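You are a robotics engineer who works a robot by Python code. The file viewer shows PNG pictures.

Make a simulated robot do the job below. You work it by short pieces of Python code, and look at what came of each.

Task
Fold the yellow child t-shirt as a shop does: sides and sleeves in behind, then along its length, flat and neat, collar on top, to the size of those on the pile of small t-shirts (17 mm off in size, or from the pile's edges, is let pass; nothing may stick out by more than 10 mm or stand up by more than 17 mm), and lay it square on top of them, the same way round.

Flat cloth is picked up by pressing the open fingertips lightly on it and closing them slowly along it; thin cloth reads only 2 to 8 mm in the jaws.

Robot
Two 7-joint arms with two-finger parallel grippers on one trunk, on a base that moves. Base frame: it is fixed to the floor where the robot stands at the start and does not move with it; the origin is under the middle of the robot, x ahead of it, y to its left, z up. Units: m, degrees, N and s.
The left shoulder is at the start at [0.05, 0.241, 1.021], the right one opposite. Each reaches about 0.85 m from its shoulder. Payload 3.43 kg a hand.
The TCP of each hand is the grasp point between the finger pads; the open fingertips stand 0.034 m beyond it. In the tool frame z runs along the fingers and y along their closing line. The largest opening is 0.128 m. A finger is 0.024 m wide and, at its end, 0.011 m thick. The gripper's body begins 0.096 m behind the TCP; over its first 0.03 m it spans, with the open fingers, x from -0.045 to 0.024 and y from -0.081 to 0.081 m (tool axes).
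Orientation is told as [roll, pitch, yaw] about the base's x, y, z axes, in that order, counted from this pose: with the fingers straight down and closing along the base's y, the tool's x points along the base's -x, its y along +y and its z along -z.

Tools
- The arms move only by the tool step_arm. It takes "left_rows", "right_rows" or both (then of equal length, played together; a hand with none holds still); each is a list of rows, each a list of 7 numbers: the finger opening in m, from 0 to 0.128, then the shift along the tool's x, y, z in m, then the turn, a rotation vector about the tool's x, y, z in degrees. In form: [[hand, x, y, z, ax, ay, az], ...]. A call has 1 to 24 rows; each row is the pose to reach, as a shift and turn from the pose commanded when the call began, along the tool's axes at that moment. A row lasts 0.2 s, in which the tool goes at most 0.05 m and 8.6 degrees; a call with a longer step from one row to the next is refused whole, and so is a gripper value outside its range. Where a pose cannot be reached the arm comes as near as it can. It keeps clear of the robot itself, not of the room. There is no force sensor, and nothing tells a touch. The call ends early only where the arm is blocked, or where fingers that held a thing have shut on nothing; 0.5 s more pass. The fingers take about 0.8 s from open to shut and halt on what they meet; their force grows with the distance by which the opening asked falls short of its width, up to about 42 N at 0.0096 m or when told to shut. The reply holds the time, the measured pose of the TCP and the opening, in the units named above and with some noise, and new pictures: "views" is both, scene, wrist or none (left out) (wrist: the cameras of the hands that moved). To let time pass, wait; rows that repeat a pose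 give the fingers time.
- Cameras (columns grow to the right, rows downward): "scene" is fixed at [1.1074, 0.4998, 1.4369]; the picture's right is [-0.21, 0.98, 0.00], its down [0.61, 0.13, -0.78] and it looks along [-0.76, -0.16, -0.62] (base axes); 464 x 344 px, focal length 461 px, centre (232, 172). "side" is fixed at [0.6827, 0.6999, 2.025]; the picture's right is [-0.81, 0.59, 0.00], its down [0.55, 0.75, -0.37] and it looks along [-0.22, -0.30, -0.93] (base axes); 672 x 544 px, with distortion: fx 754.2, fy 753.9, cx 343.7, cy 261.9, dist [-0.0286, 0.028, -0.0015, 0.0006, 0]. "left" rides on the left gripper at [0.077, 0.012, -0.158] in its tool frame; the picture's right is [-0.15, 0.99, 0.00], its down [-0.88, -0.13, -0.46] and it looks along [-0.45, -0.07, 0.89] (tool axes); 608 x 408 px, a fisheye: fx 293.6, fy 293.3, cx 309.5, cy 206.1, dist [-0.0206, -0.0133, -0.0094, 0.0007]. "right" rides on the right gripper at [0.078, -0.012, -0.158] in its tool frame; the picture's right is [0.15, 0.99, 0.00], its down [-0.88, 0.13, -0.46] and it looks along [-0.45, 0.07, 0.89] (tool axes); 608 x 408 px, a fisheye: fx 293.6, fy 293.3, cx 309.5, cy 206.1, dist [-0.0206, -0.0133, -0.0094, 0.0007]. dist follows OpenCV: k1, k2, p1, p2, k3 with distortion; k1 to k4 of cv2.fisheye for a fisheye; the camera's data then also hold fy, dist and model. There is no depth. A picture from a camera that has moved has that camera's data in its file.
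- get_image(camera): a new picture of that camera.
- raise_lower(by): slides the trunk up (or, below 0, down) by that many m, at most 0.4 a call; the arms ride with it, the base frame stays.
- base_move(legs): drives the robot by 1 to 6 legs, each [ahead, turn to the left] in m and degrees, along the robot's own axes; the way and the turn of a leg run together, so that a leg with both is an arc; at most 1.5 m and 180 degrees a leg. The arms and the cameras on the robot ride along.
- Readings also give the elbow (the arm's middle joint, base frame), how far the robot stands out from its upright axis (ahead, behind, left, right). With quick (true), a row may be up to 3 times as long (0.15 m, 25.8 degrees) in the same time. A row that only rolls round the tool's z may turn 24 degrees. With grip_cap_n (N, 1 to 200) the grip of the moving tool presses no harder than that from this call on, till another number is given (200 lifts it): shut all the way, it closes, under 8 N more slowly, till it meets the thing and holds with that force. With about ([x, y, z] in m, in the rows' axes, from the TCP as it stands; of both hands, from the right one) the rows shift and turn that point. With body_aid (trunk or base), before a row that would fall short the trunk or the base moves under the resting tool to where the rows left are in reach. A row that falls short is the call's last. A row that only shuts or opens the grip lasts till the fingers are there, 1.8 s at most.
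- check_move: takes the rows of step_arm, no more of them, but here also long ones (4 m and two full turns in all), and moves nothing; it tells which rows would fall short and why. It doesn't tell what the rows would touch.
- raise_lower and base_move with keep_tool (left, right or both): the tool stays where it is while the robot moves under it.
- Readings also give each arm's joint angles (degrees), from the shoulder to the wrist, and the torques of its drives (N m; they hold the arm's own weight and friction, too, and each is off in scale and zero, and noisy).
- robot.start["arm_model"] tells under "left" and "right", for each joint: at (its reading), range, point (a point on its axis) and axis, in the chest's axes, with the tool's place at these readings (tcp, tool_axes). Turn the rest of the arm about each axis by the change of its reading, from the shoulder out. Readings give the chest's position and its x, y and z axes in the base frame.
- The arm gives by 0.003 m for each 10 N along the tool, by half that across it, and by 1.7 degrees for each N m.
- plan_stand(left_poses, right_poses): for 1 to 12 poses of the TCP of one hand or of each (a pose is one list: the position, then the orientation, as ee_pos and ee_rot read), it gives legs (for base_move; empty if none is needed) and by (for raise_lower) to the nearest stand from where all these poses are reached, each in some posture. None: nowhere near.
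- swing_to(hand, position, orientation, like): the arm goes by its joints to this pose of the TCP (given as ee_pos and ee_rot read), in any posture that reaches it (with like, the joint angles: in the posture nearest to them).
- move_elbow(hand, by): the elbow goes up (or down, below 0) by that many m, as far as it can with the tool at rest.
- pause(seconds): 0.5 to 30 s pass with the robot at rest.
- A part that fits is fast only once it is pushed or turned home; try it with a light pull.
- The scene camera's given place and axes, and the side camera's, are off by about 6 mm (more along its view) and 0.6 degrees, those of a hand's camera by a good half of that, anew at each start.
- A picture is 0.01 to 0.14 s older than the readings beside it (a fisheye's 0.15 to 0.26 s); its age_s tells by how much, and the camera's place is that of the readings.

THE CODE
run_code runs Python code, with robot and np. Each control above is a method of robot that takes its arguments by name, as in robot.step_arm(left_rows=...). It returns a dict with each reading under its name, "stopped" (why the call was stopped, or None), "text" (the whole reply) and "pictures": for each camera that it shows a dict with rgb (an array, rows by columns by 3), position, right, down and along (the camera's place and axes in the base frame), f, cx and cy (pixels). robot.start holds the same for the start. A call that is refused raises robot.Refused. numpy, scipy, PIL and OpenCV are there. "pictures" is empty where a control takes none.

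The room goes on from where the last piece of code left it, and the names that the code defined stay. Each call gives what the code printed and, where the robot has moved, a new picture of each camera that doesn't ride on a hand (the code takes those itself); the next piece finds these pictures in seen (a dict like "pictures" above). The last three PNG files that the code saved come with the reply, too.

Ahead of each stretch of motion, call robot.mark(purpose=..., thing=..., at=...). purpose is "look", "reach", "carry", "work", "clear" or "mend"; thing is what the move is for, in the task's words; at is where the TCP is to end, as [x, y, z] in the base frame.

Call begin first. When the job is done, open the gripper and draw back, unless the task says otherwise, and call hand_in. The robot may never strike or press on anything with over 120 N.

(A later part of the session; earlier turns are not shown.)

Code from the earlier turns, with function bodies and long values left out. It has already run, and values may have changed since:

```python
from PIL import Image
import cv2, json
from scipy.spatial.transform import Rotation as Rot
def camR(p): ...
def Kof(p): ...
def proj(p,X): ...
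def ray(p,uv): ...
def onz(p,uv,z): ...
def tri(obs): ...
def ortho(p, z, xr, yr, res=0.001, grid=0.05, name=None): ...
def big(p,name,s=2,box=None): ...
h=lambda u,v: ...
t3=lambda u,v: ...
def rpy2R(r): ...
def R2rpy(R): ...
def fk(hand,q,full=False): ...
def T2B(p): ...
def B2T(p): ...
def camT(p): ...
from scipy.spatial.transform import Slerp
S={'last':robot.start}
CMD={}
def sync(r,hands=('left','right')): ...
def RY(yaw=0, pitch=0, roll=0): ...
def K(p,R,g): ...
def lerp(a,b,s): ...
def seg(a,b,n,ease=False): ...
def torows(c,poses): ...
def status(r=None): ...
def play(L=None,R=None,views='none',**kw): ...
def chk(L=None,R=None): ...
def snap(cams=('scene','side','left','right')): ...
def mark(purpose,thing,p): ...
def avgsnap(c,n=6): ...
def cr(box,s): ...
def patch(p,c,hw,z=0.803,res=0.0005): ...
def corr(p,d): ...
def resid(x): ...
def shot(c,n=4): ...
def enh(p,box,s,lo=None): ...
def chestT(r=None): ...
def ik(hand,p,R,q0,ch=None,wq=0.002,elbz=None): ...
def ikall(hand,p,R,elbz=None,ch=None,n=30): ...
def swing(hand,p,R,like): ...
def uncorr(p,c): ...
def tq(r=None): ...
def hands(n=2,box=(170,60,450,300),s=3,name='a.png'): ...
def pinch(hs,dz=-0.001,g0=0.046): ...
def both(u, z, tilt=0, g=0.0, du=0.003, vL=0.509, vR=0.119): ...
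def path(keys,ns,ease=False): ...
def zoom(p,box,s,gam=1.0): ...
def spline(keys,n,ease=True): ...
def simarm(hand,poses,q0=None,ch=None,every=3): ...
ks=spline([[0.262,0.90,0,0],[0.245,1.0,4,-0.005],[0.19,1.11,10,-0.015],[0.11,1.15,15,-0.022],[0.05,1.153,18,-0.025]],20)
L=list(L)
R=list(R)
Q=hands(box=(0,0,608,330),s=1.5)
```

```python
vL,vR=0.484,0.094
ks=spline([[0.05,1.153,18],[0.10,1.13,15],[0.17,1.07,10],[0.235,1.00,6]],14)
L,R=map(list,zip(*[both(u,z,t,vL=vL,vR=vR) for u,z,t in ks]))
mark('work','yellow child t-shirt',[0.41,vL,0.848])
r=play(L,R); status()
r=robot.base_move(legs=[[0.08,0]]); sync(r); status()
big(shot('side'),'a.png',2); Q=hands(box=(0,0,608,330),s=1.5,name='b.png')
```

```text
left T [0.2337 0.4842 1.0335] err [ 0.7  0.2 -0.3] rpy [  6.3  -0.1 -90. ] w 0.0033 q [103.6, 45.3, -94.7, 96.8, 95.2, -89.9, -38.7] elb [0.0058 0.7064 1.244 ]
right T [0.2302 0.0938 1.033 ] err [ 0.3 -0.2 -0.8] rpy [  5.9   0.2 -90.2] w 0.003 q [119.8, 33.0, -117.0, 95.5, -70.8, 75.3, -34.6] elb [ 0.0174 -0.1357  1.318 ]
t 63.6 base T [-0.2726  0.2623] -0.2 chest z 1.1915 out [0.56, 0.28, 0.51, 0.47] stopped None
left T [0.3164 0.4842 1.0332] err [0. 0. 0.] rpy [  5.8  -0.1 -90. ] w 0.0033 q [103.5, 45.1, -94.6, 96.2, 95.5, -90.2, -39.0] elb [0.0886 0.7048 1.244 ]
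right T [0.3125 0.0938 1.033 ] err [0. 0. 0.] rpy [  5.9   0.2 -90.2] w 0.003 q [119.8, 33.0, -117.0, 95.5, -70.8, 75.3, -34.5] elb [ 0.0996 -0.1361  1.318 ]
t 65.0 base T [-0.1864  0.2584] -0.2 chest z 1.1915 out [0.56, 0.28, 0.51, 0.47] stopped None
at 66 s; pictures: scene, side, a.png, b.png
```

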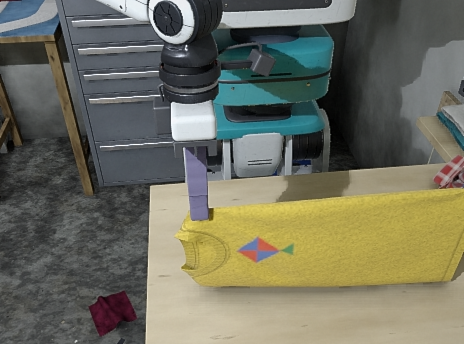

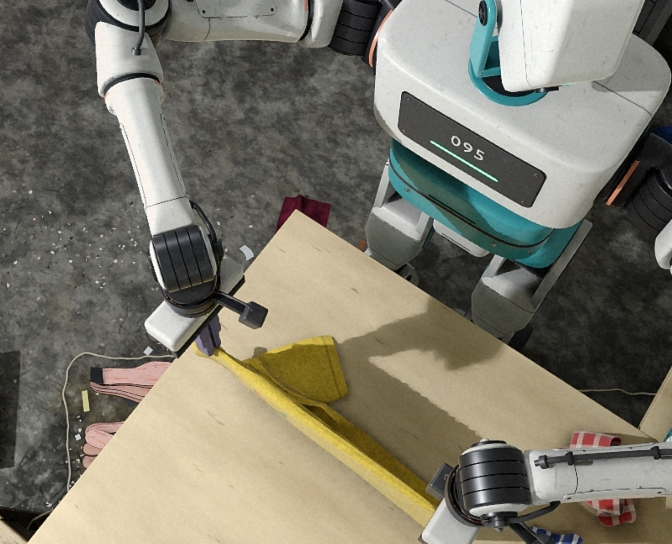

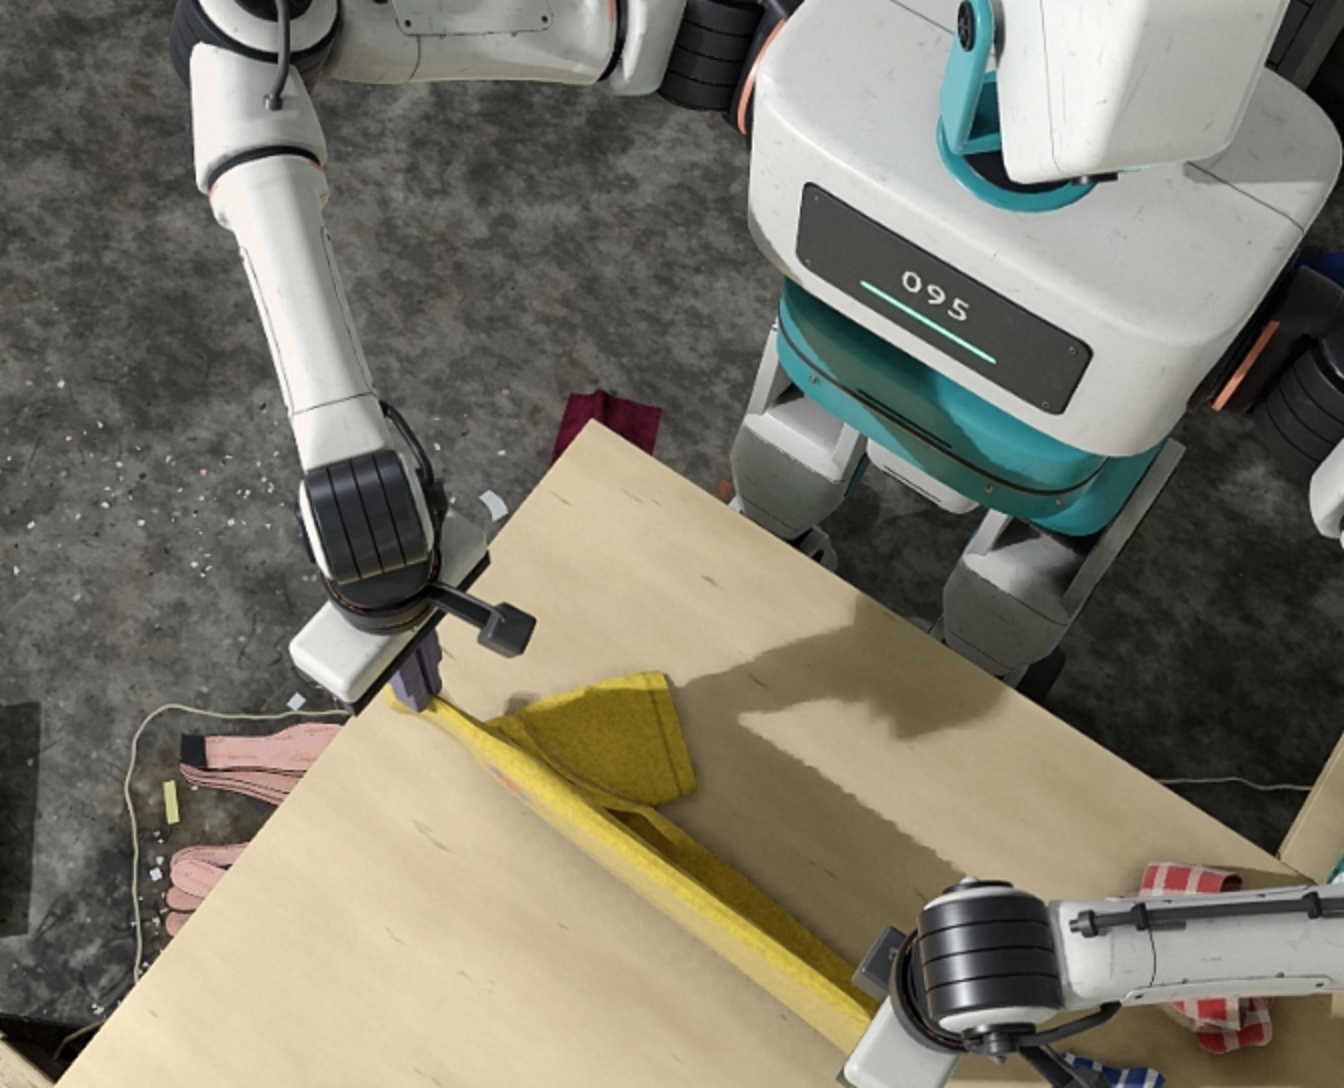

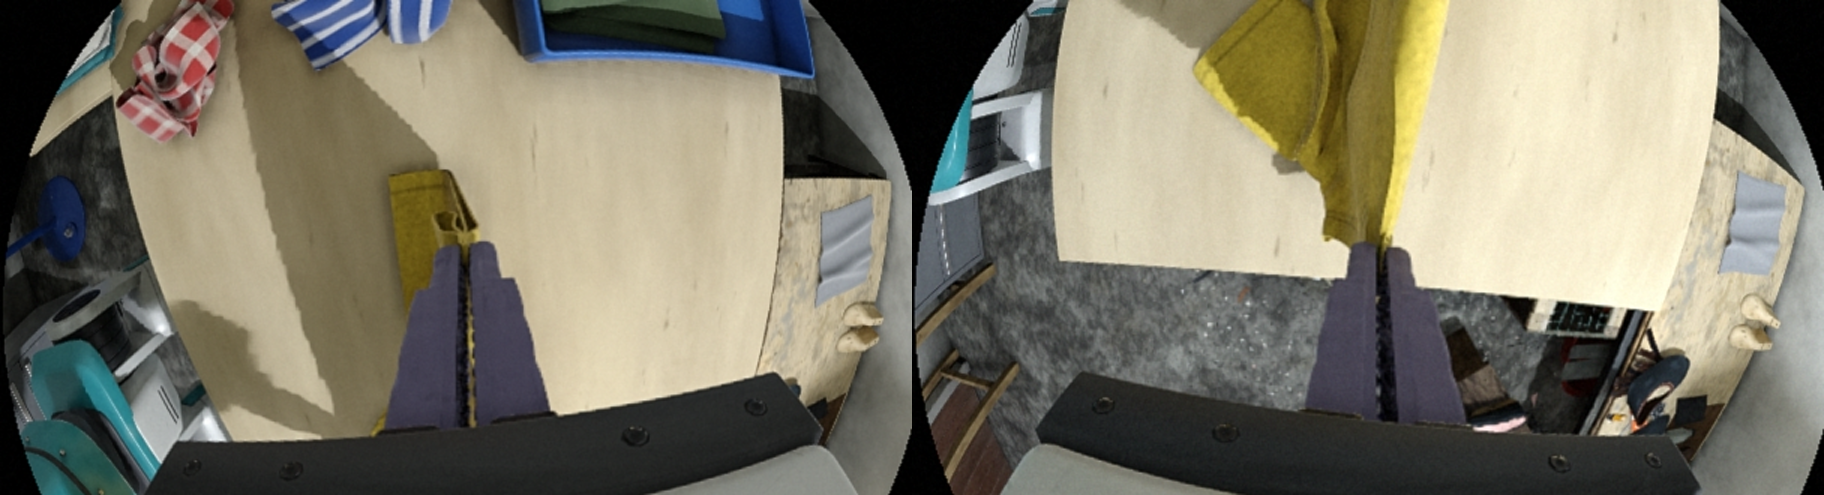

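```python
Q={c:shot(c) for c in ['left','right','side']}
print('sleeve tip',onz(Q['side'],[h(662,672),h(697,793),h(655,807)],0.805))
print('hem corner',onz(Q['left'],[(389/1.5,173/1.5)],0.805))
ortho(Q['side'],0.805,(0.0,0.5),(0.0,0.6),res=0.0006,grid=0.05,name='a.png')
for u in (0.44,0.45,0.46,0.47):
    l,rr=both(u,0.813,0,vL=vL,vR=vR); print(u,ik('left',l['p'],l['R'],np.array(S['last']['left_joint angles']))[:2],ik('right',rr['p'],rr['R'],np.array(S['last']['right_joint angles']))[:2])
```

```text
sleeve tip [[0.1612 0.1878 0.805 ]
 [0.2275 0.2704 0.805 ]
 [0.2565 0.2493 0.805 ]]
hem corner [[0.275  0.5056 0.805 ]]
0.44 (array([ 81.9442,  17.1565, -97.8309,  38.2687,  93.2158, -77.607 , -68.6396]), np.float64(2.4843444338911045e-05)) (array([  87.4048,    8.644 , -116.6161,   36.6113,  -69.2567,   72.1187,  -64.7782]), np.float64(2.7372920332905275e-05))
0.45 (array([ 81.455 ,  13.3332, -97.2187,  30.3328,  93.7065, -78.151 , -72.79  ]), np.float64(3.777370396185171e-05)) (array([  85.5707,    5.1078, -115.7538,   28.142 ,  -68.5924,   73.9954,  -69.0545]), np.float64(4.3630859318381494e-05))
0.46 (array([ 80.7178,   7.1477, -96.3115,  17.5766,  94.3166, -78.9209, -79.4112]), np.float64(0.00010136549097273505)) (array([  82.1676,   -1.9139, -114.4532,   11.9178,  -67.7974,   77.3911,  -77.0023]), np.float64(0.0002497350173650846))
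0.47 (array([ 80.2528,   2.3664, -95.507 ,   7.7369,  94.4818, -78.8188, -84.4975]), np.float64(0.004782037629227395)) (array([  81.3983,   -3.681 , -114.2609,    7.7   ,  -67.6248,   77.4655,  -79.1322]), np.float64(0.006081878714809792))
at 69 s; pictures: a.png
```

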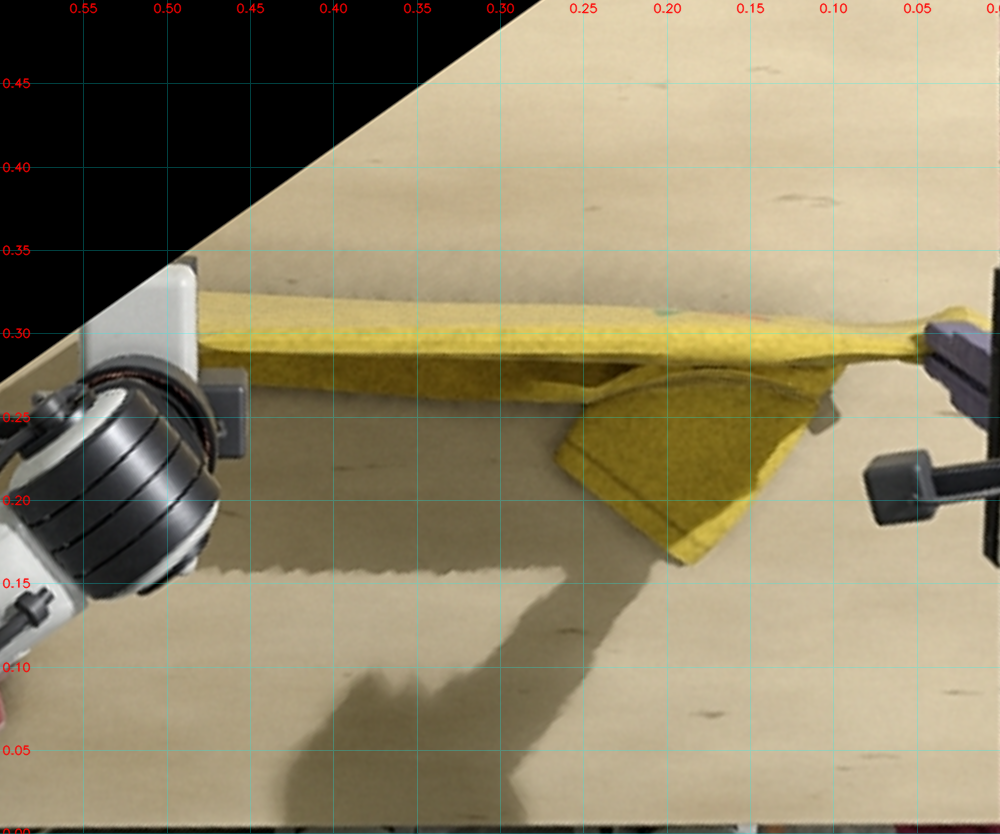

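```python
ks=spline([[0.317,0.999,6],[0.375,0.945,13],[0.44,0.885,21],[0.495,0.838,27],[0.522,0.819,29]],16)
L,R=map(list,zip(*[both(u,z,t,vL=vL,vR=vR) for u,z,t in ks]))
simarm('left',L,every=5); simarm('right',R,every=5); c=chk(L,R)
if 'every row is in reach' in c['text']:
    mark('work','yellow child t-shirt',L[-1]['p'])
    r=play(L,R); status(); tq()
    Q=hands(box=(0,0,608,330),s=1.5,name='b.png')
    ortho(shot('side'),0.807,(0.1,0.65),(0.0,0.6),res=0.0006,grid=0.05,name='a.png');
```

```text
left 0 [0.322 0.484 1.026] [103.  45. -95.  96.  94. -89. -39.] 0.0 elb [0.09 0.7  1.24] wr [0.29 0.48 1.26]
left 5 [0.379 0.484 0.968] [ 96.  42. -98.  90.  84. -77. -40.] 0.0 elb [0.1  0.69 1.22] wr [0.32 0.48 1.2 ]
left 10 [0.451 0.484 0.895] [  88.   36. -101.   78.   73.  -61.  -41.] 0.0 elb [0.13 0.67 1.18] wr [0.36 0.48 1.11]
left 15 [0.507 0.484 0.849] [  81.   28. -101.   60.   70.  -50.  -46.] 0.0 elb [0.14 0.63 1.14] wr [0.39 0.48 1.06]
right 0 [0.319 0.094 1.026] [ 119.   33. -118.   95.  -72.   74.  -34.] 0.0 elb [ 0.1  -0.13  1.31] wr [0.29 0.09 1.26]
right 5 [0.376 0.094 0.968] [ 112.   29. -121.   89.  -82.   63.  -34.] 0.0 elb [ 0.12 -0.12  1.29] wr [0.32 0.09 1.2 ]
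right 10 [0.448 0.094 0.895] [ 101.   23. -124.   77.  -94.   49.  -31.] 0.0 elb [ 0.15 -0.09  1.24] wr [0.35 0.09 1.11]
right 15 [0.504 0.094 0.849] [  92.   16. -124.   59.  -96.   42.  -36.] 0.0 elb [ 0.16 -0.05  1.19] wr [0.39 0.09 1.06]
every row is in reach
left T [0.507  0.4838 0.8486] err [-0.  -0.2 -0.1] rpy [ 29.1   0.1 -89.8] w 0.0033 q [80.9, 27.4, -100.9, 60.2, 69.6, -50.0, -46.0] elb [0.143  0.6252 1.143 ]
right T [0.5037 0.0943 0.8492] err [-0.3  0.3  0.5] rpy [ 29.1   0.1 -90.2] w 0.003 q [91.5, 16.3, -124.2, 59.2, -96.1, 41.6, -35.8] elb [ 0.1645 -0.0536  1.189 ]
t 75.2 base T [-0.1859  0.2585] -0.2 chest z 1.192 out [0.72, 0.28, 0.43, 0.39] stopped None
tq [17.61, 2.03, 5.35, 0.68, -0.42, 0.63, 0.02] [17.7, 0.63, 4.25, -2.61, -0.36, -0.32, 0.05]
at 75 s; pictures: scene, side, b.png, a.png
```

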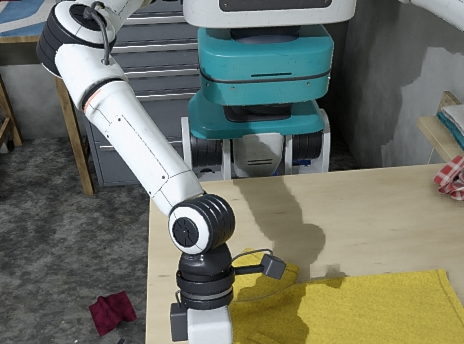

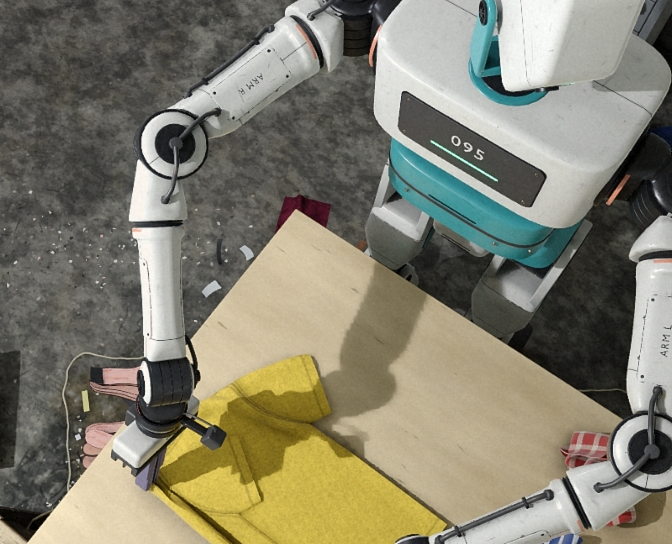

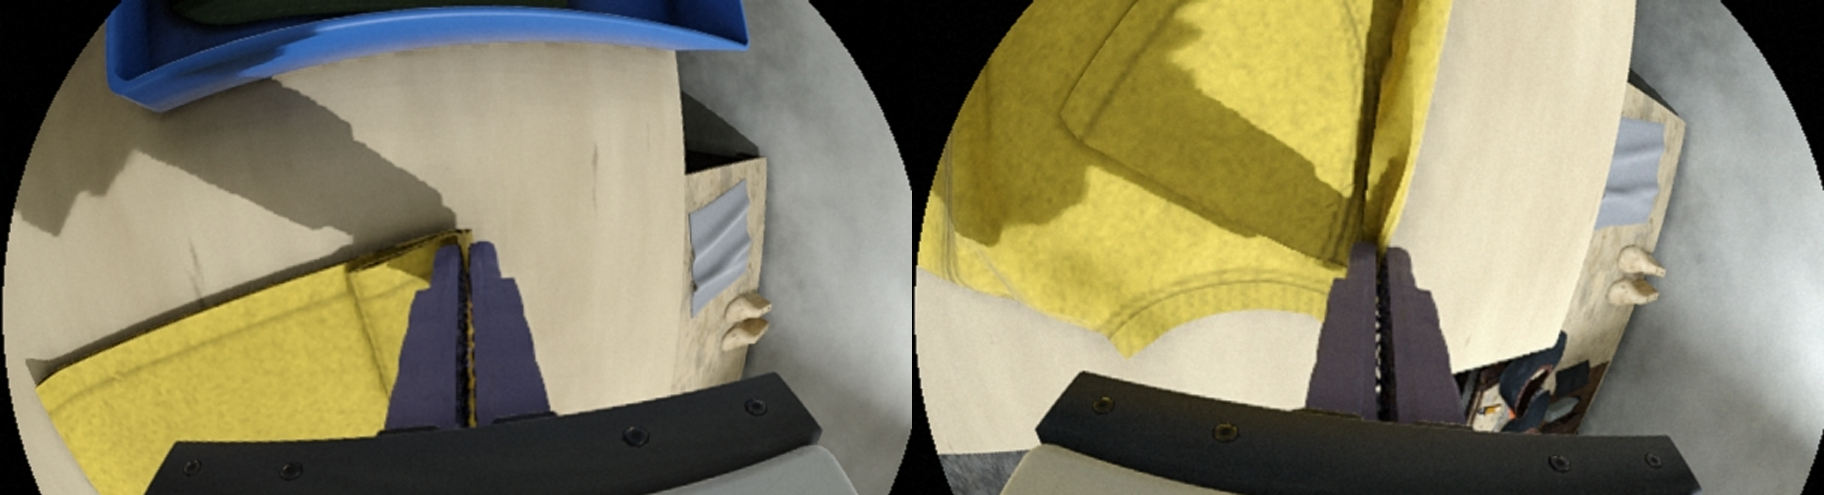

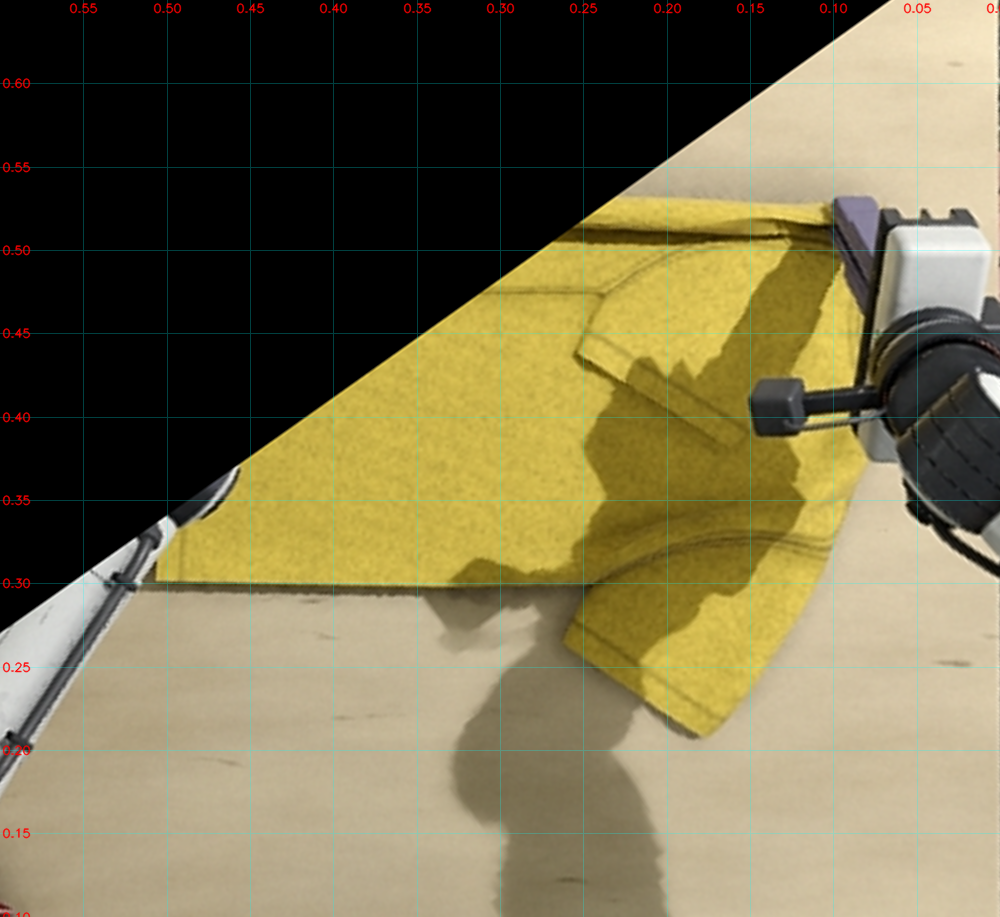

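```python
def rel(u,z,t,g):  # (u,z) is the near finger's inner tip
    a=np.radians(t); return both(u+np.cos(a)*g/2,z+np.sin(a)*g/2,t,g=g,vL=vL,vR=vR)
keys=[rel(0.5205,0.819,29,0.02),rel(0.5205,0.820,29,0.03),rel(0.528,0.829,29,0.034),rel(0.541,0.833,30,0.034),rel(0.558,0.835,32,0.034),rel(0.555,0.875,32,0.04)]
L,R=path(keys,[2,1,2,2,2,3]); c=chk(L,R)
if 'every row is in reach' in c['text']:
    mark('clear','yellow child t-shirt',L[-1]['p'])
    r=play(L,R); status()
    Q=hands(box=(0,0,608,330),s=1.5,name='b.png')
    ortho(shot('side'),0.807,(0.1,0.65),(0.0,0.6),res=0.0006,grid=0.05,name='a.png');
```

```text
every row is in reach
left T [0.5557 0.4843 0.9149] err [0.3 0.3 0.5] rpy [ 32.    0.1 -89.9] w 0.0396 q [84.5, 21.9, -95.5, 47.9, 74.0, -53.0, -56.7] elb [0.1555 0.5966 1.162 ]
right T [0.552  0.0943 0.915 ] err [-0.5  0.3  0.6] rpy [ 31.9   0.2 -90.1] w 0.0403 q [93.0, 12.7, -118.1, 46.8, -89.6, 46.1, -48.7] elb [ 0.1681 -0.0337  1.199 ]
t 78.1 base T [-0.1859  0.2585] -0.2 chest z 1.192 out [0.79, 0.28, 0.4, 0.36] stopped None
at 78 s; pictures: scene, side, b.png, a.png
```

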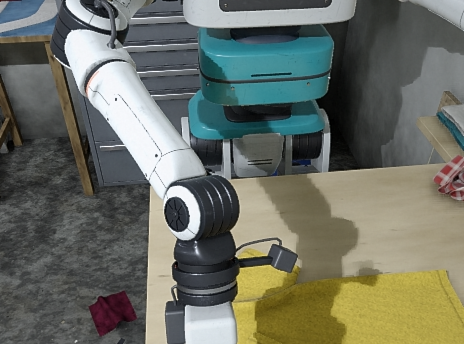

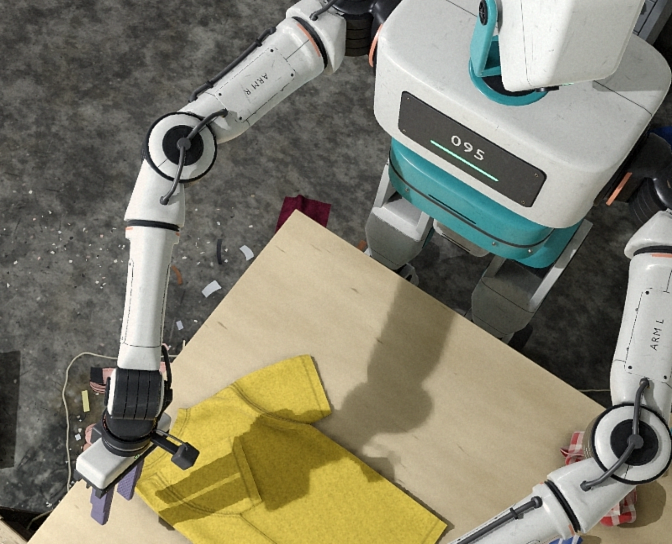

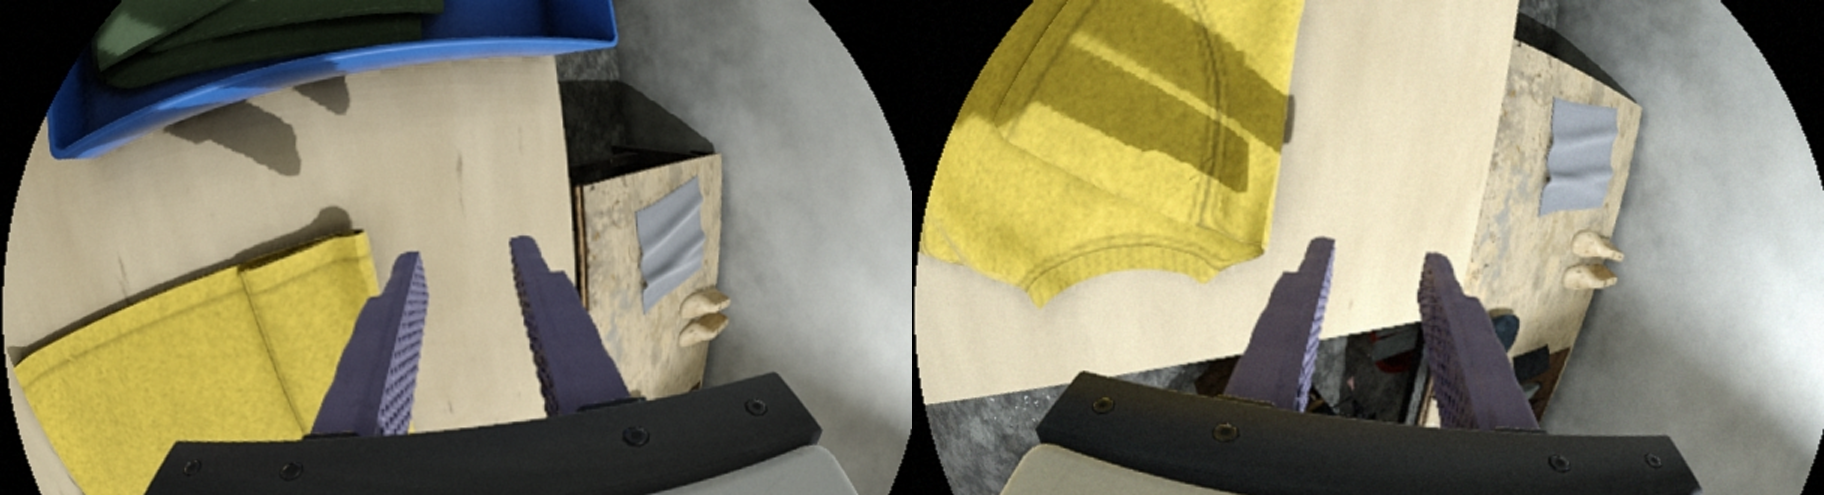

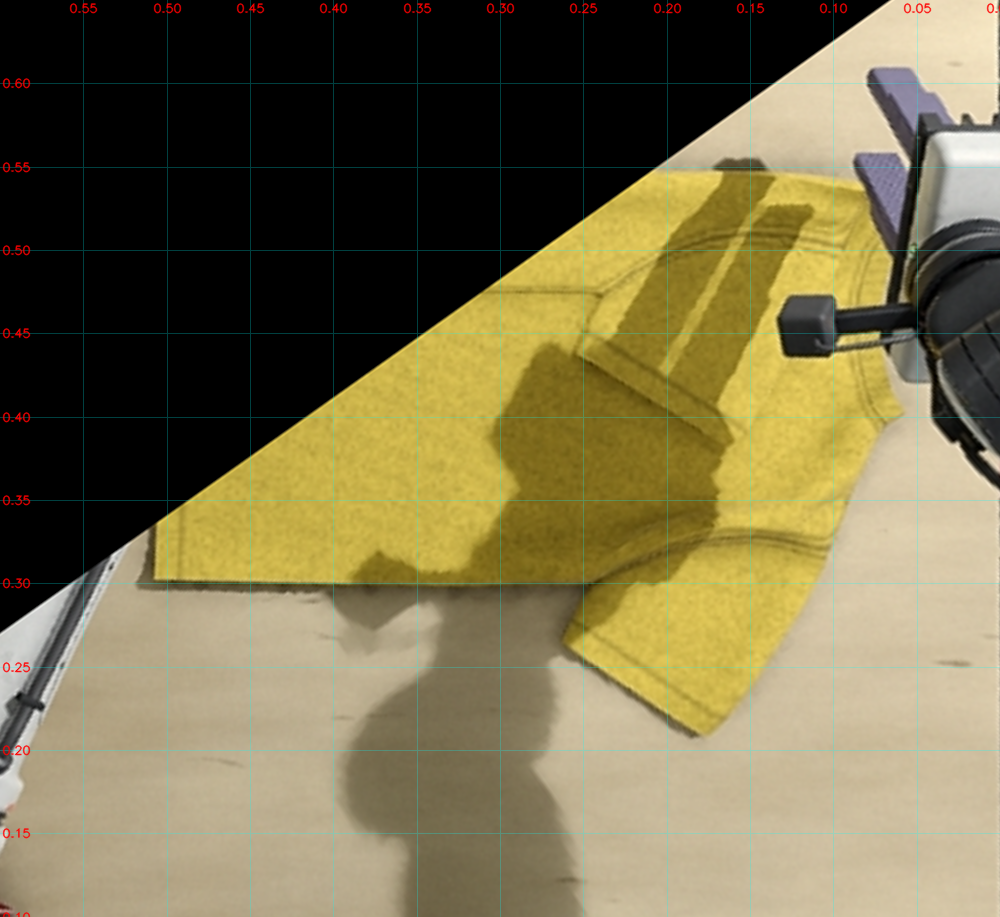

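```python
Q6=Q
GL=K([0.313,0.49,0.885],RY(-90),0.04); GR=K([0.222,0.176,0.885],RY(-90),0.04)
mL=lerp(CMD['left'],GL,0.5); mL['p'][2]+=0.015; mR=lerp(CMD['right'],GR,0.5); mR['p'][2]+=0.015
def smooth(keys,n,ease=True):
    # keys: list of poses incl. start; smooth position, slerp orientation
    from scipy.interpolate import PchipInterpolator
    Pp=np.array([k['p'] for k in keys]); Rs=Rot.from_matrix([k['R'] for k in keys])
    ang=np.array([(Rs[i].inv()*Rs[i+1]).magnitude() for i in range(len(keys)-1)])
    d=np.r_[0,np.cumsum(np.linalg.norm(np.diff(Pp,axis=0),axis=1)+0.1*ang+1e-4)]
    f=PchipInterpolator(d,np.c_[Pp,[k['g'] for k in keys]]); sl=Slerp(d,Rs)
    s=np.arange(1,n+1)/n
    if ease: s=0.55*s+0.45*(0.5-0.5*np.cos(np.pi*s))
    s=np.clip(s*d[-1],0,d[-1]); v=f(s)
    return [K(v[i,:3],sl(s[i]).as_matrix(),v[i,3]) for i in range(n)]
L=smooth([CMD['left'],mL,GL],12); R=smooth([CMD['right'],mR,GR],12)
mark('reach','yellow child t-shirt',GR['p'])
r=play(L,R); status()
Q=hands(n=4,box=(0,0,608,330),s=1.5,name='b.png')
a=ortho(Q['left'],0.808,(0.15,0.6),(0.3,0.6),res=0.0005,grid=0.02); b=ortho(Q['right'],0.808,(0.15,0.6),(0.0,0.32),res=0.0005,grid=0.02)
Image.fromarray(np.hstack([a,b])).save('a.png')
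a=ortho(Q6['left'],0.81,(0.25,0.6),(0.3,0.6),res=0.0005,grid=0.02); b=ortho(Q6['right'],0.81,(0.25,0.6),(0.0,0.32),res=0.0005,grid=0.02)
Image.fromarray(np.hstack([a,b])).save('c.png')
```

```text
left T [0.3135 0.4907 0.8856] err [0.5 0.7 0.6] rpy [  0.3   0.  -89.8] w 0.0396 q [89.0, 43.0, -100.9, 91.2, 88.8, -78.3, -41.4] elb [0.1019 0.6971 1.182 ]
right T [0.2221 0.1758 0.8854] err [ 0.1 -0.2  0.4] rpy [  0.1   0.1 -90.1] w 0.0403 q [105.6, 21.7, -121.3, 106.0, -81.9, 61.9, -11.6] elb [ 0.1476 -0.0816  1.259 ]
t 80.9 base T [-0.1859  0.2585] -0.2 chest z 1.1902 out [0.57, 0.28, 0.51, 0.41] stopped None
at 81 s; pictures: scene, side, b.png, a.png, c.png
```

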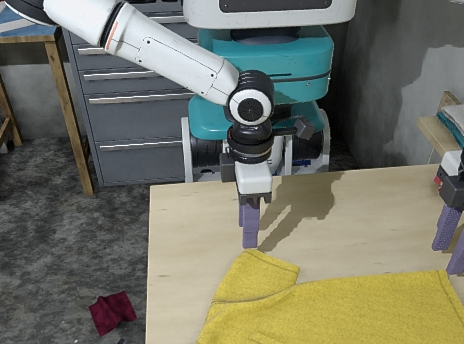

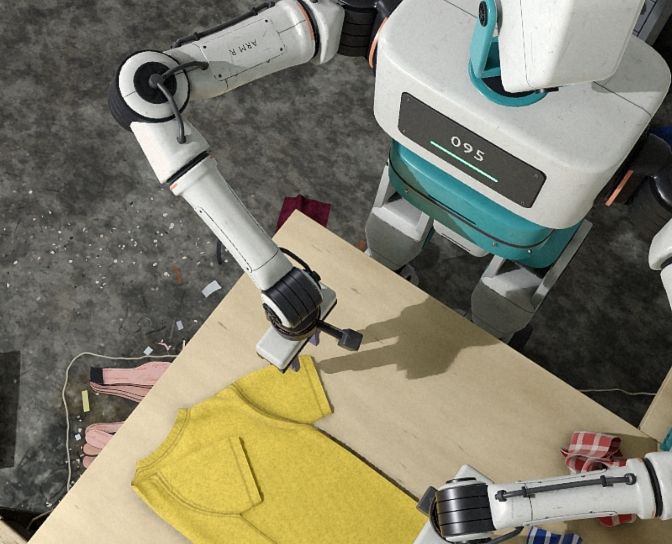

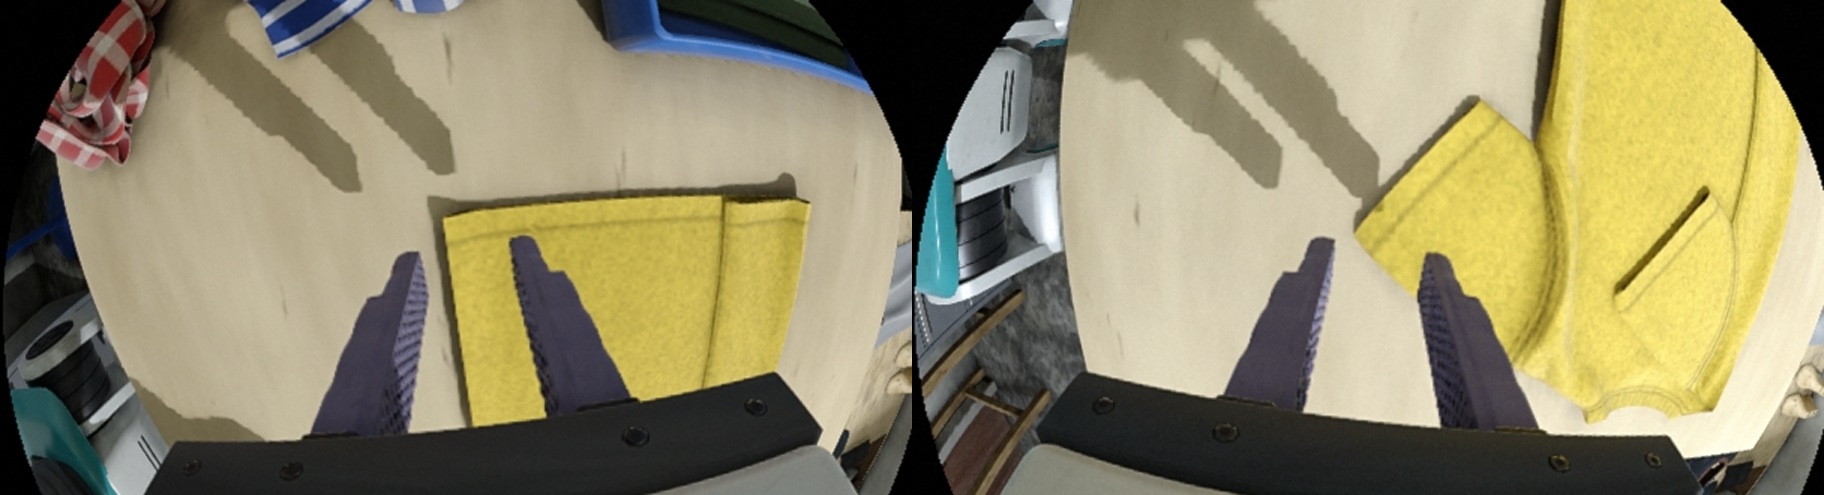

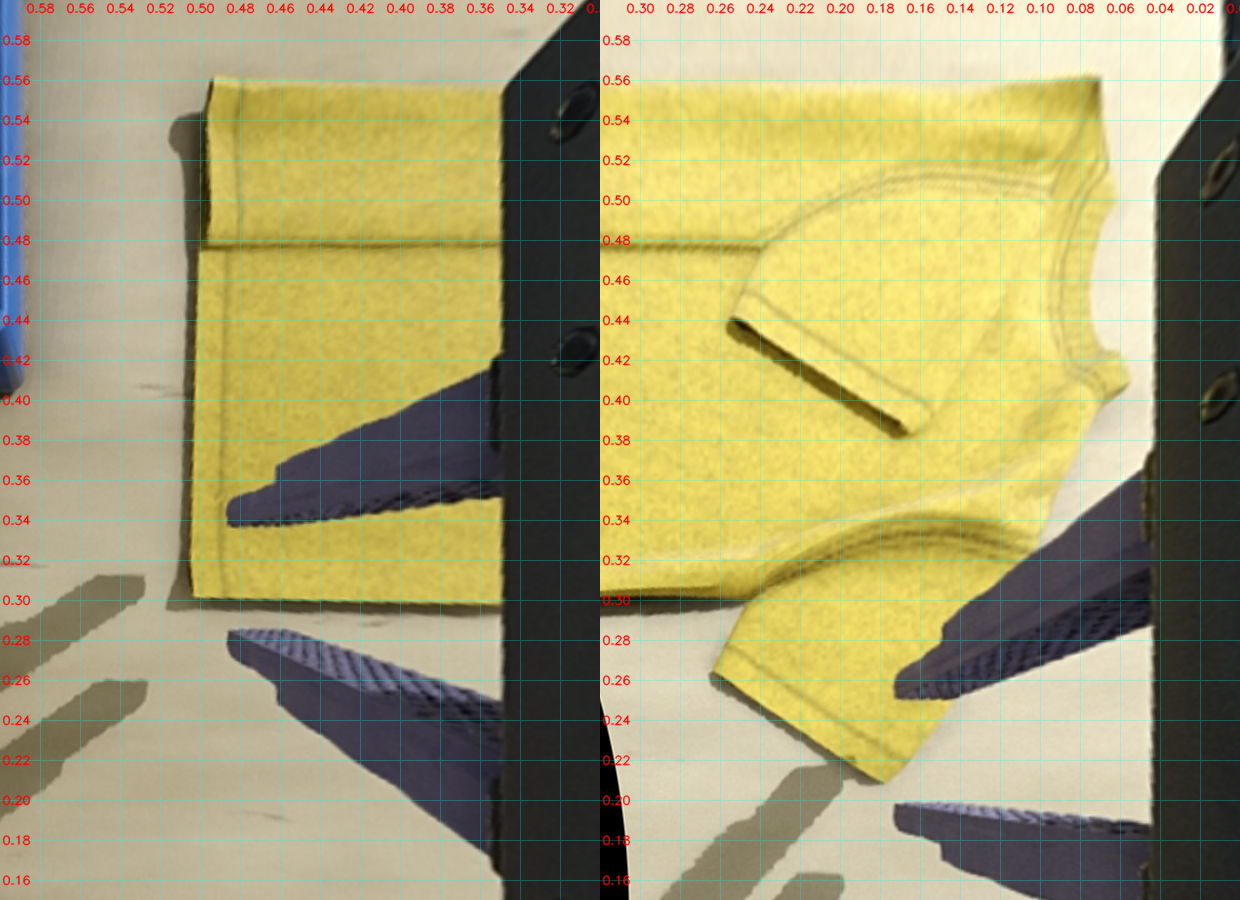

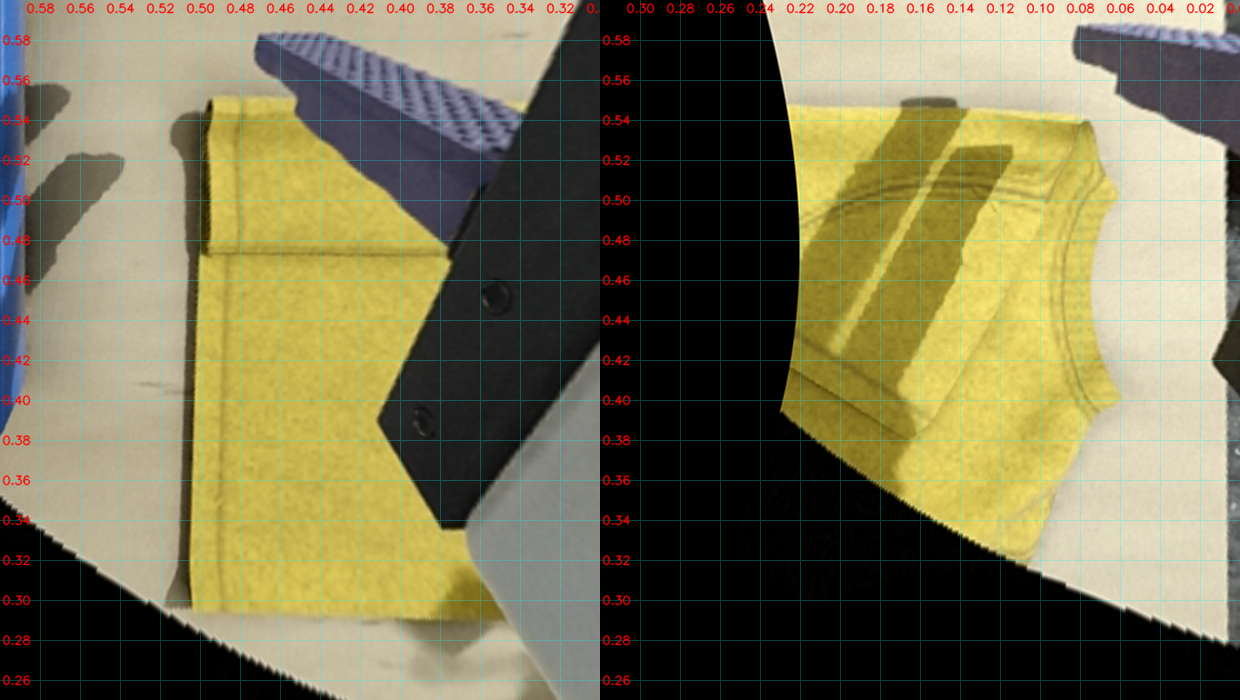

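```python
GL=K([0.305,0.490,0.836],RY(-90),0.036); GR=K([0.2205,0.181,0.836],RY(-90),0.036)
mark('reach','yellow child t-shirt',GR['p'])
L=smooth([CMD['left'],K(GL['p']+[0,0,0.025],GL['R'],0.036),GL],7); R=smooth([CMD['right'],K(GR['p']+[0,0,0.025],GR['R'],0.036),GR],7)
gs=[0.031,0.026,0.021,0.016,0.008,0.0]
for g in gs:
    L.append(K(GL['p']+[(0.036-g)*0.3,0,0],GL['R'],g)); R.append(K(GR['p']+[(0.036-g)*0.3,0,0],GR['R'],g))
L.append(L[-1]);R.append(R[-1])
r=play(L,R); status(); tq(); Q=hands()
```

```text
left T [0.3154 0.4895 0.8373] err [-0.4 -0.5  1.3] rpy [ -0.1   0.2 -89.9] w 0.0023 q [83.3, 40.9, -101.8, 87.2, 85.5, -73.9, -42.2] elb [0.1072 0.6879 1.159 ]
right T [0.231  0.1809 0.8369] err [-0.3 -0.1  0.9] rpy [  0.3   0.2 -90.1] w 0.0026 q [99.8, 18.4, -124.4, 100.8, -86.1, 57.5, -11.6] elb [ 0.1584 -0.0652  1.231 ]
t 84.0 base T [-0.1859  0.2585] -0.2 chest z 1.1917 out [0.57, 0.28, 0.5, 0.39] stopped None
tq [13.08, 1.24, 5.78, 0.94, -0.14, 0.37, 0.08] [12.63, 0.64, 4.51, -1.13, -0.07, -0.08, 0.07]
at 84 s; pictures: scene, side, a.png
```

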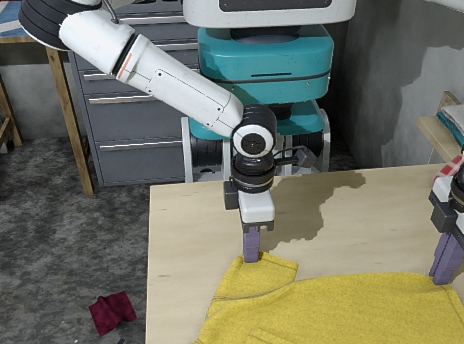

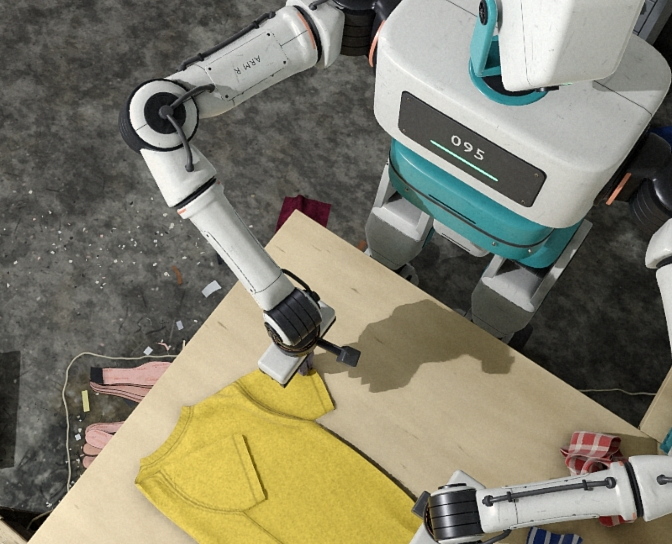

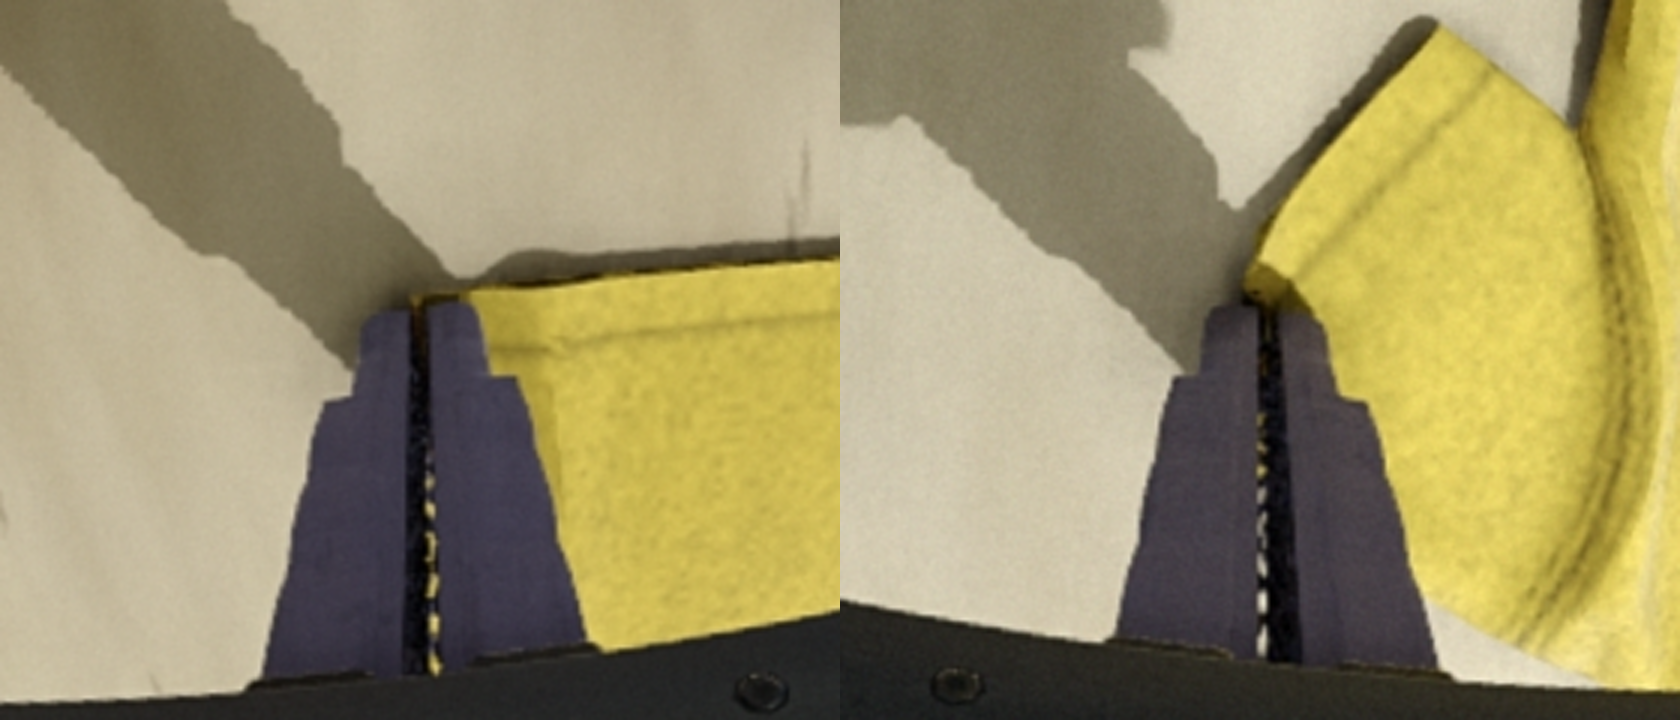

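```python
def shifted(k,d,R=None,g=None): return K(k['p']+np.array(d),k['R'] if R is None else R,k['g'] if g is None else g)
L=smooth([CMD['left'],shifted(CMD['left'],[-0.015,0,0.010]),shifted(CMD['left'],[-0.16,-0.019,0.014])],12)
R=smooth([CMD['right'],shifted(CMD['right'],[-0.015,0,0.010]),shifted(CMD['right'],[-0.16,-0.021,0.014])],12)
simarm('right',R,every=6); c=chk(L,R)
if 'every row is in reach' in c['text']:
    mark('work','yellow child t-shirt',R[-1]['p'])
    r=play(L,R); status()
    Q=hands(n=4,box=(0,0,608,330),s=1.5,name='b.png')
    Q['side']=shot('side'); Q['scene']=shot('scene')
    ortho(Q['side'],0.808,(0.0,0.45),(0.0,0.56),res=0.0005,grid=0.02,name='a.png');
    ortho(Q['scene'],0.808,(0.0,0.45),(0.0,0.56),res=0.0005,grid=0.02,name='c.png');
```

```text
right 0 [0.224 0.181 0.842] [ 101.   19. -124.  102.  -86.   58.  -11.] 0.0 elb [ 0.16 -0.07  1.24] wr [0.22 0.18 1.08]
right 6 [0.14  0.174 0.849] [ 104.   21. -126.  121.  -94.   57.    7.] 0.0 elb [ 0.15 -0.08  1.25] wr [0.14 0.17 1.09]
right 11 [0.071 0.16  0.85 ] [ 104.   21. -128.  134. -104.   58.   23.] 0.0 elb [ 0.15 -0.08  1.25] wr [0.07 0.16 1.09]
every row is in reach
left T [0.156  0.4712 0.85  ] err [0.2 0.2 0. ] rpy [ -0.1   0.2 -89.9] w 0.0023 q [84.2, 54.8, -105.8, 125.8, 75.0, -75.7, -16.5] elb [0.0559 0.7423 1.166 ]
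right T [0.0714 0.1605 0.85  ] err [0.1 0.5 0. ] rpy [  0.   -0.1 -90. ] w 0.0026 q [104.2, 20.5, -128.0, 134.1, -103.8, 57.4, 23.0] elb [ 0.1514 -0.0766  1.252 ]
t 87.0 base T [-0.1859  0.2585] -0.2 chest z 1.1913 out [0.41, 0.28, 0.55, 0.4] stopped None
at 87 s; pictures: scene, side, b.png, a.png, c.png
```

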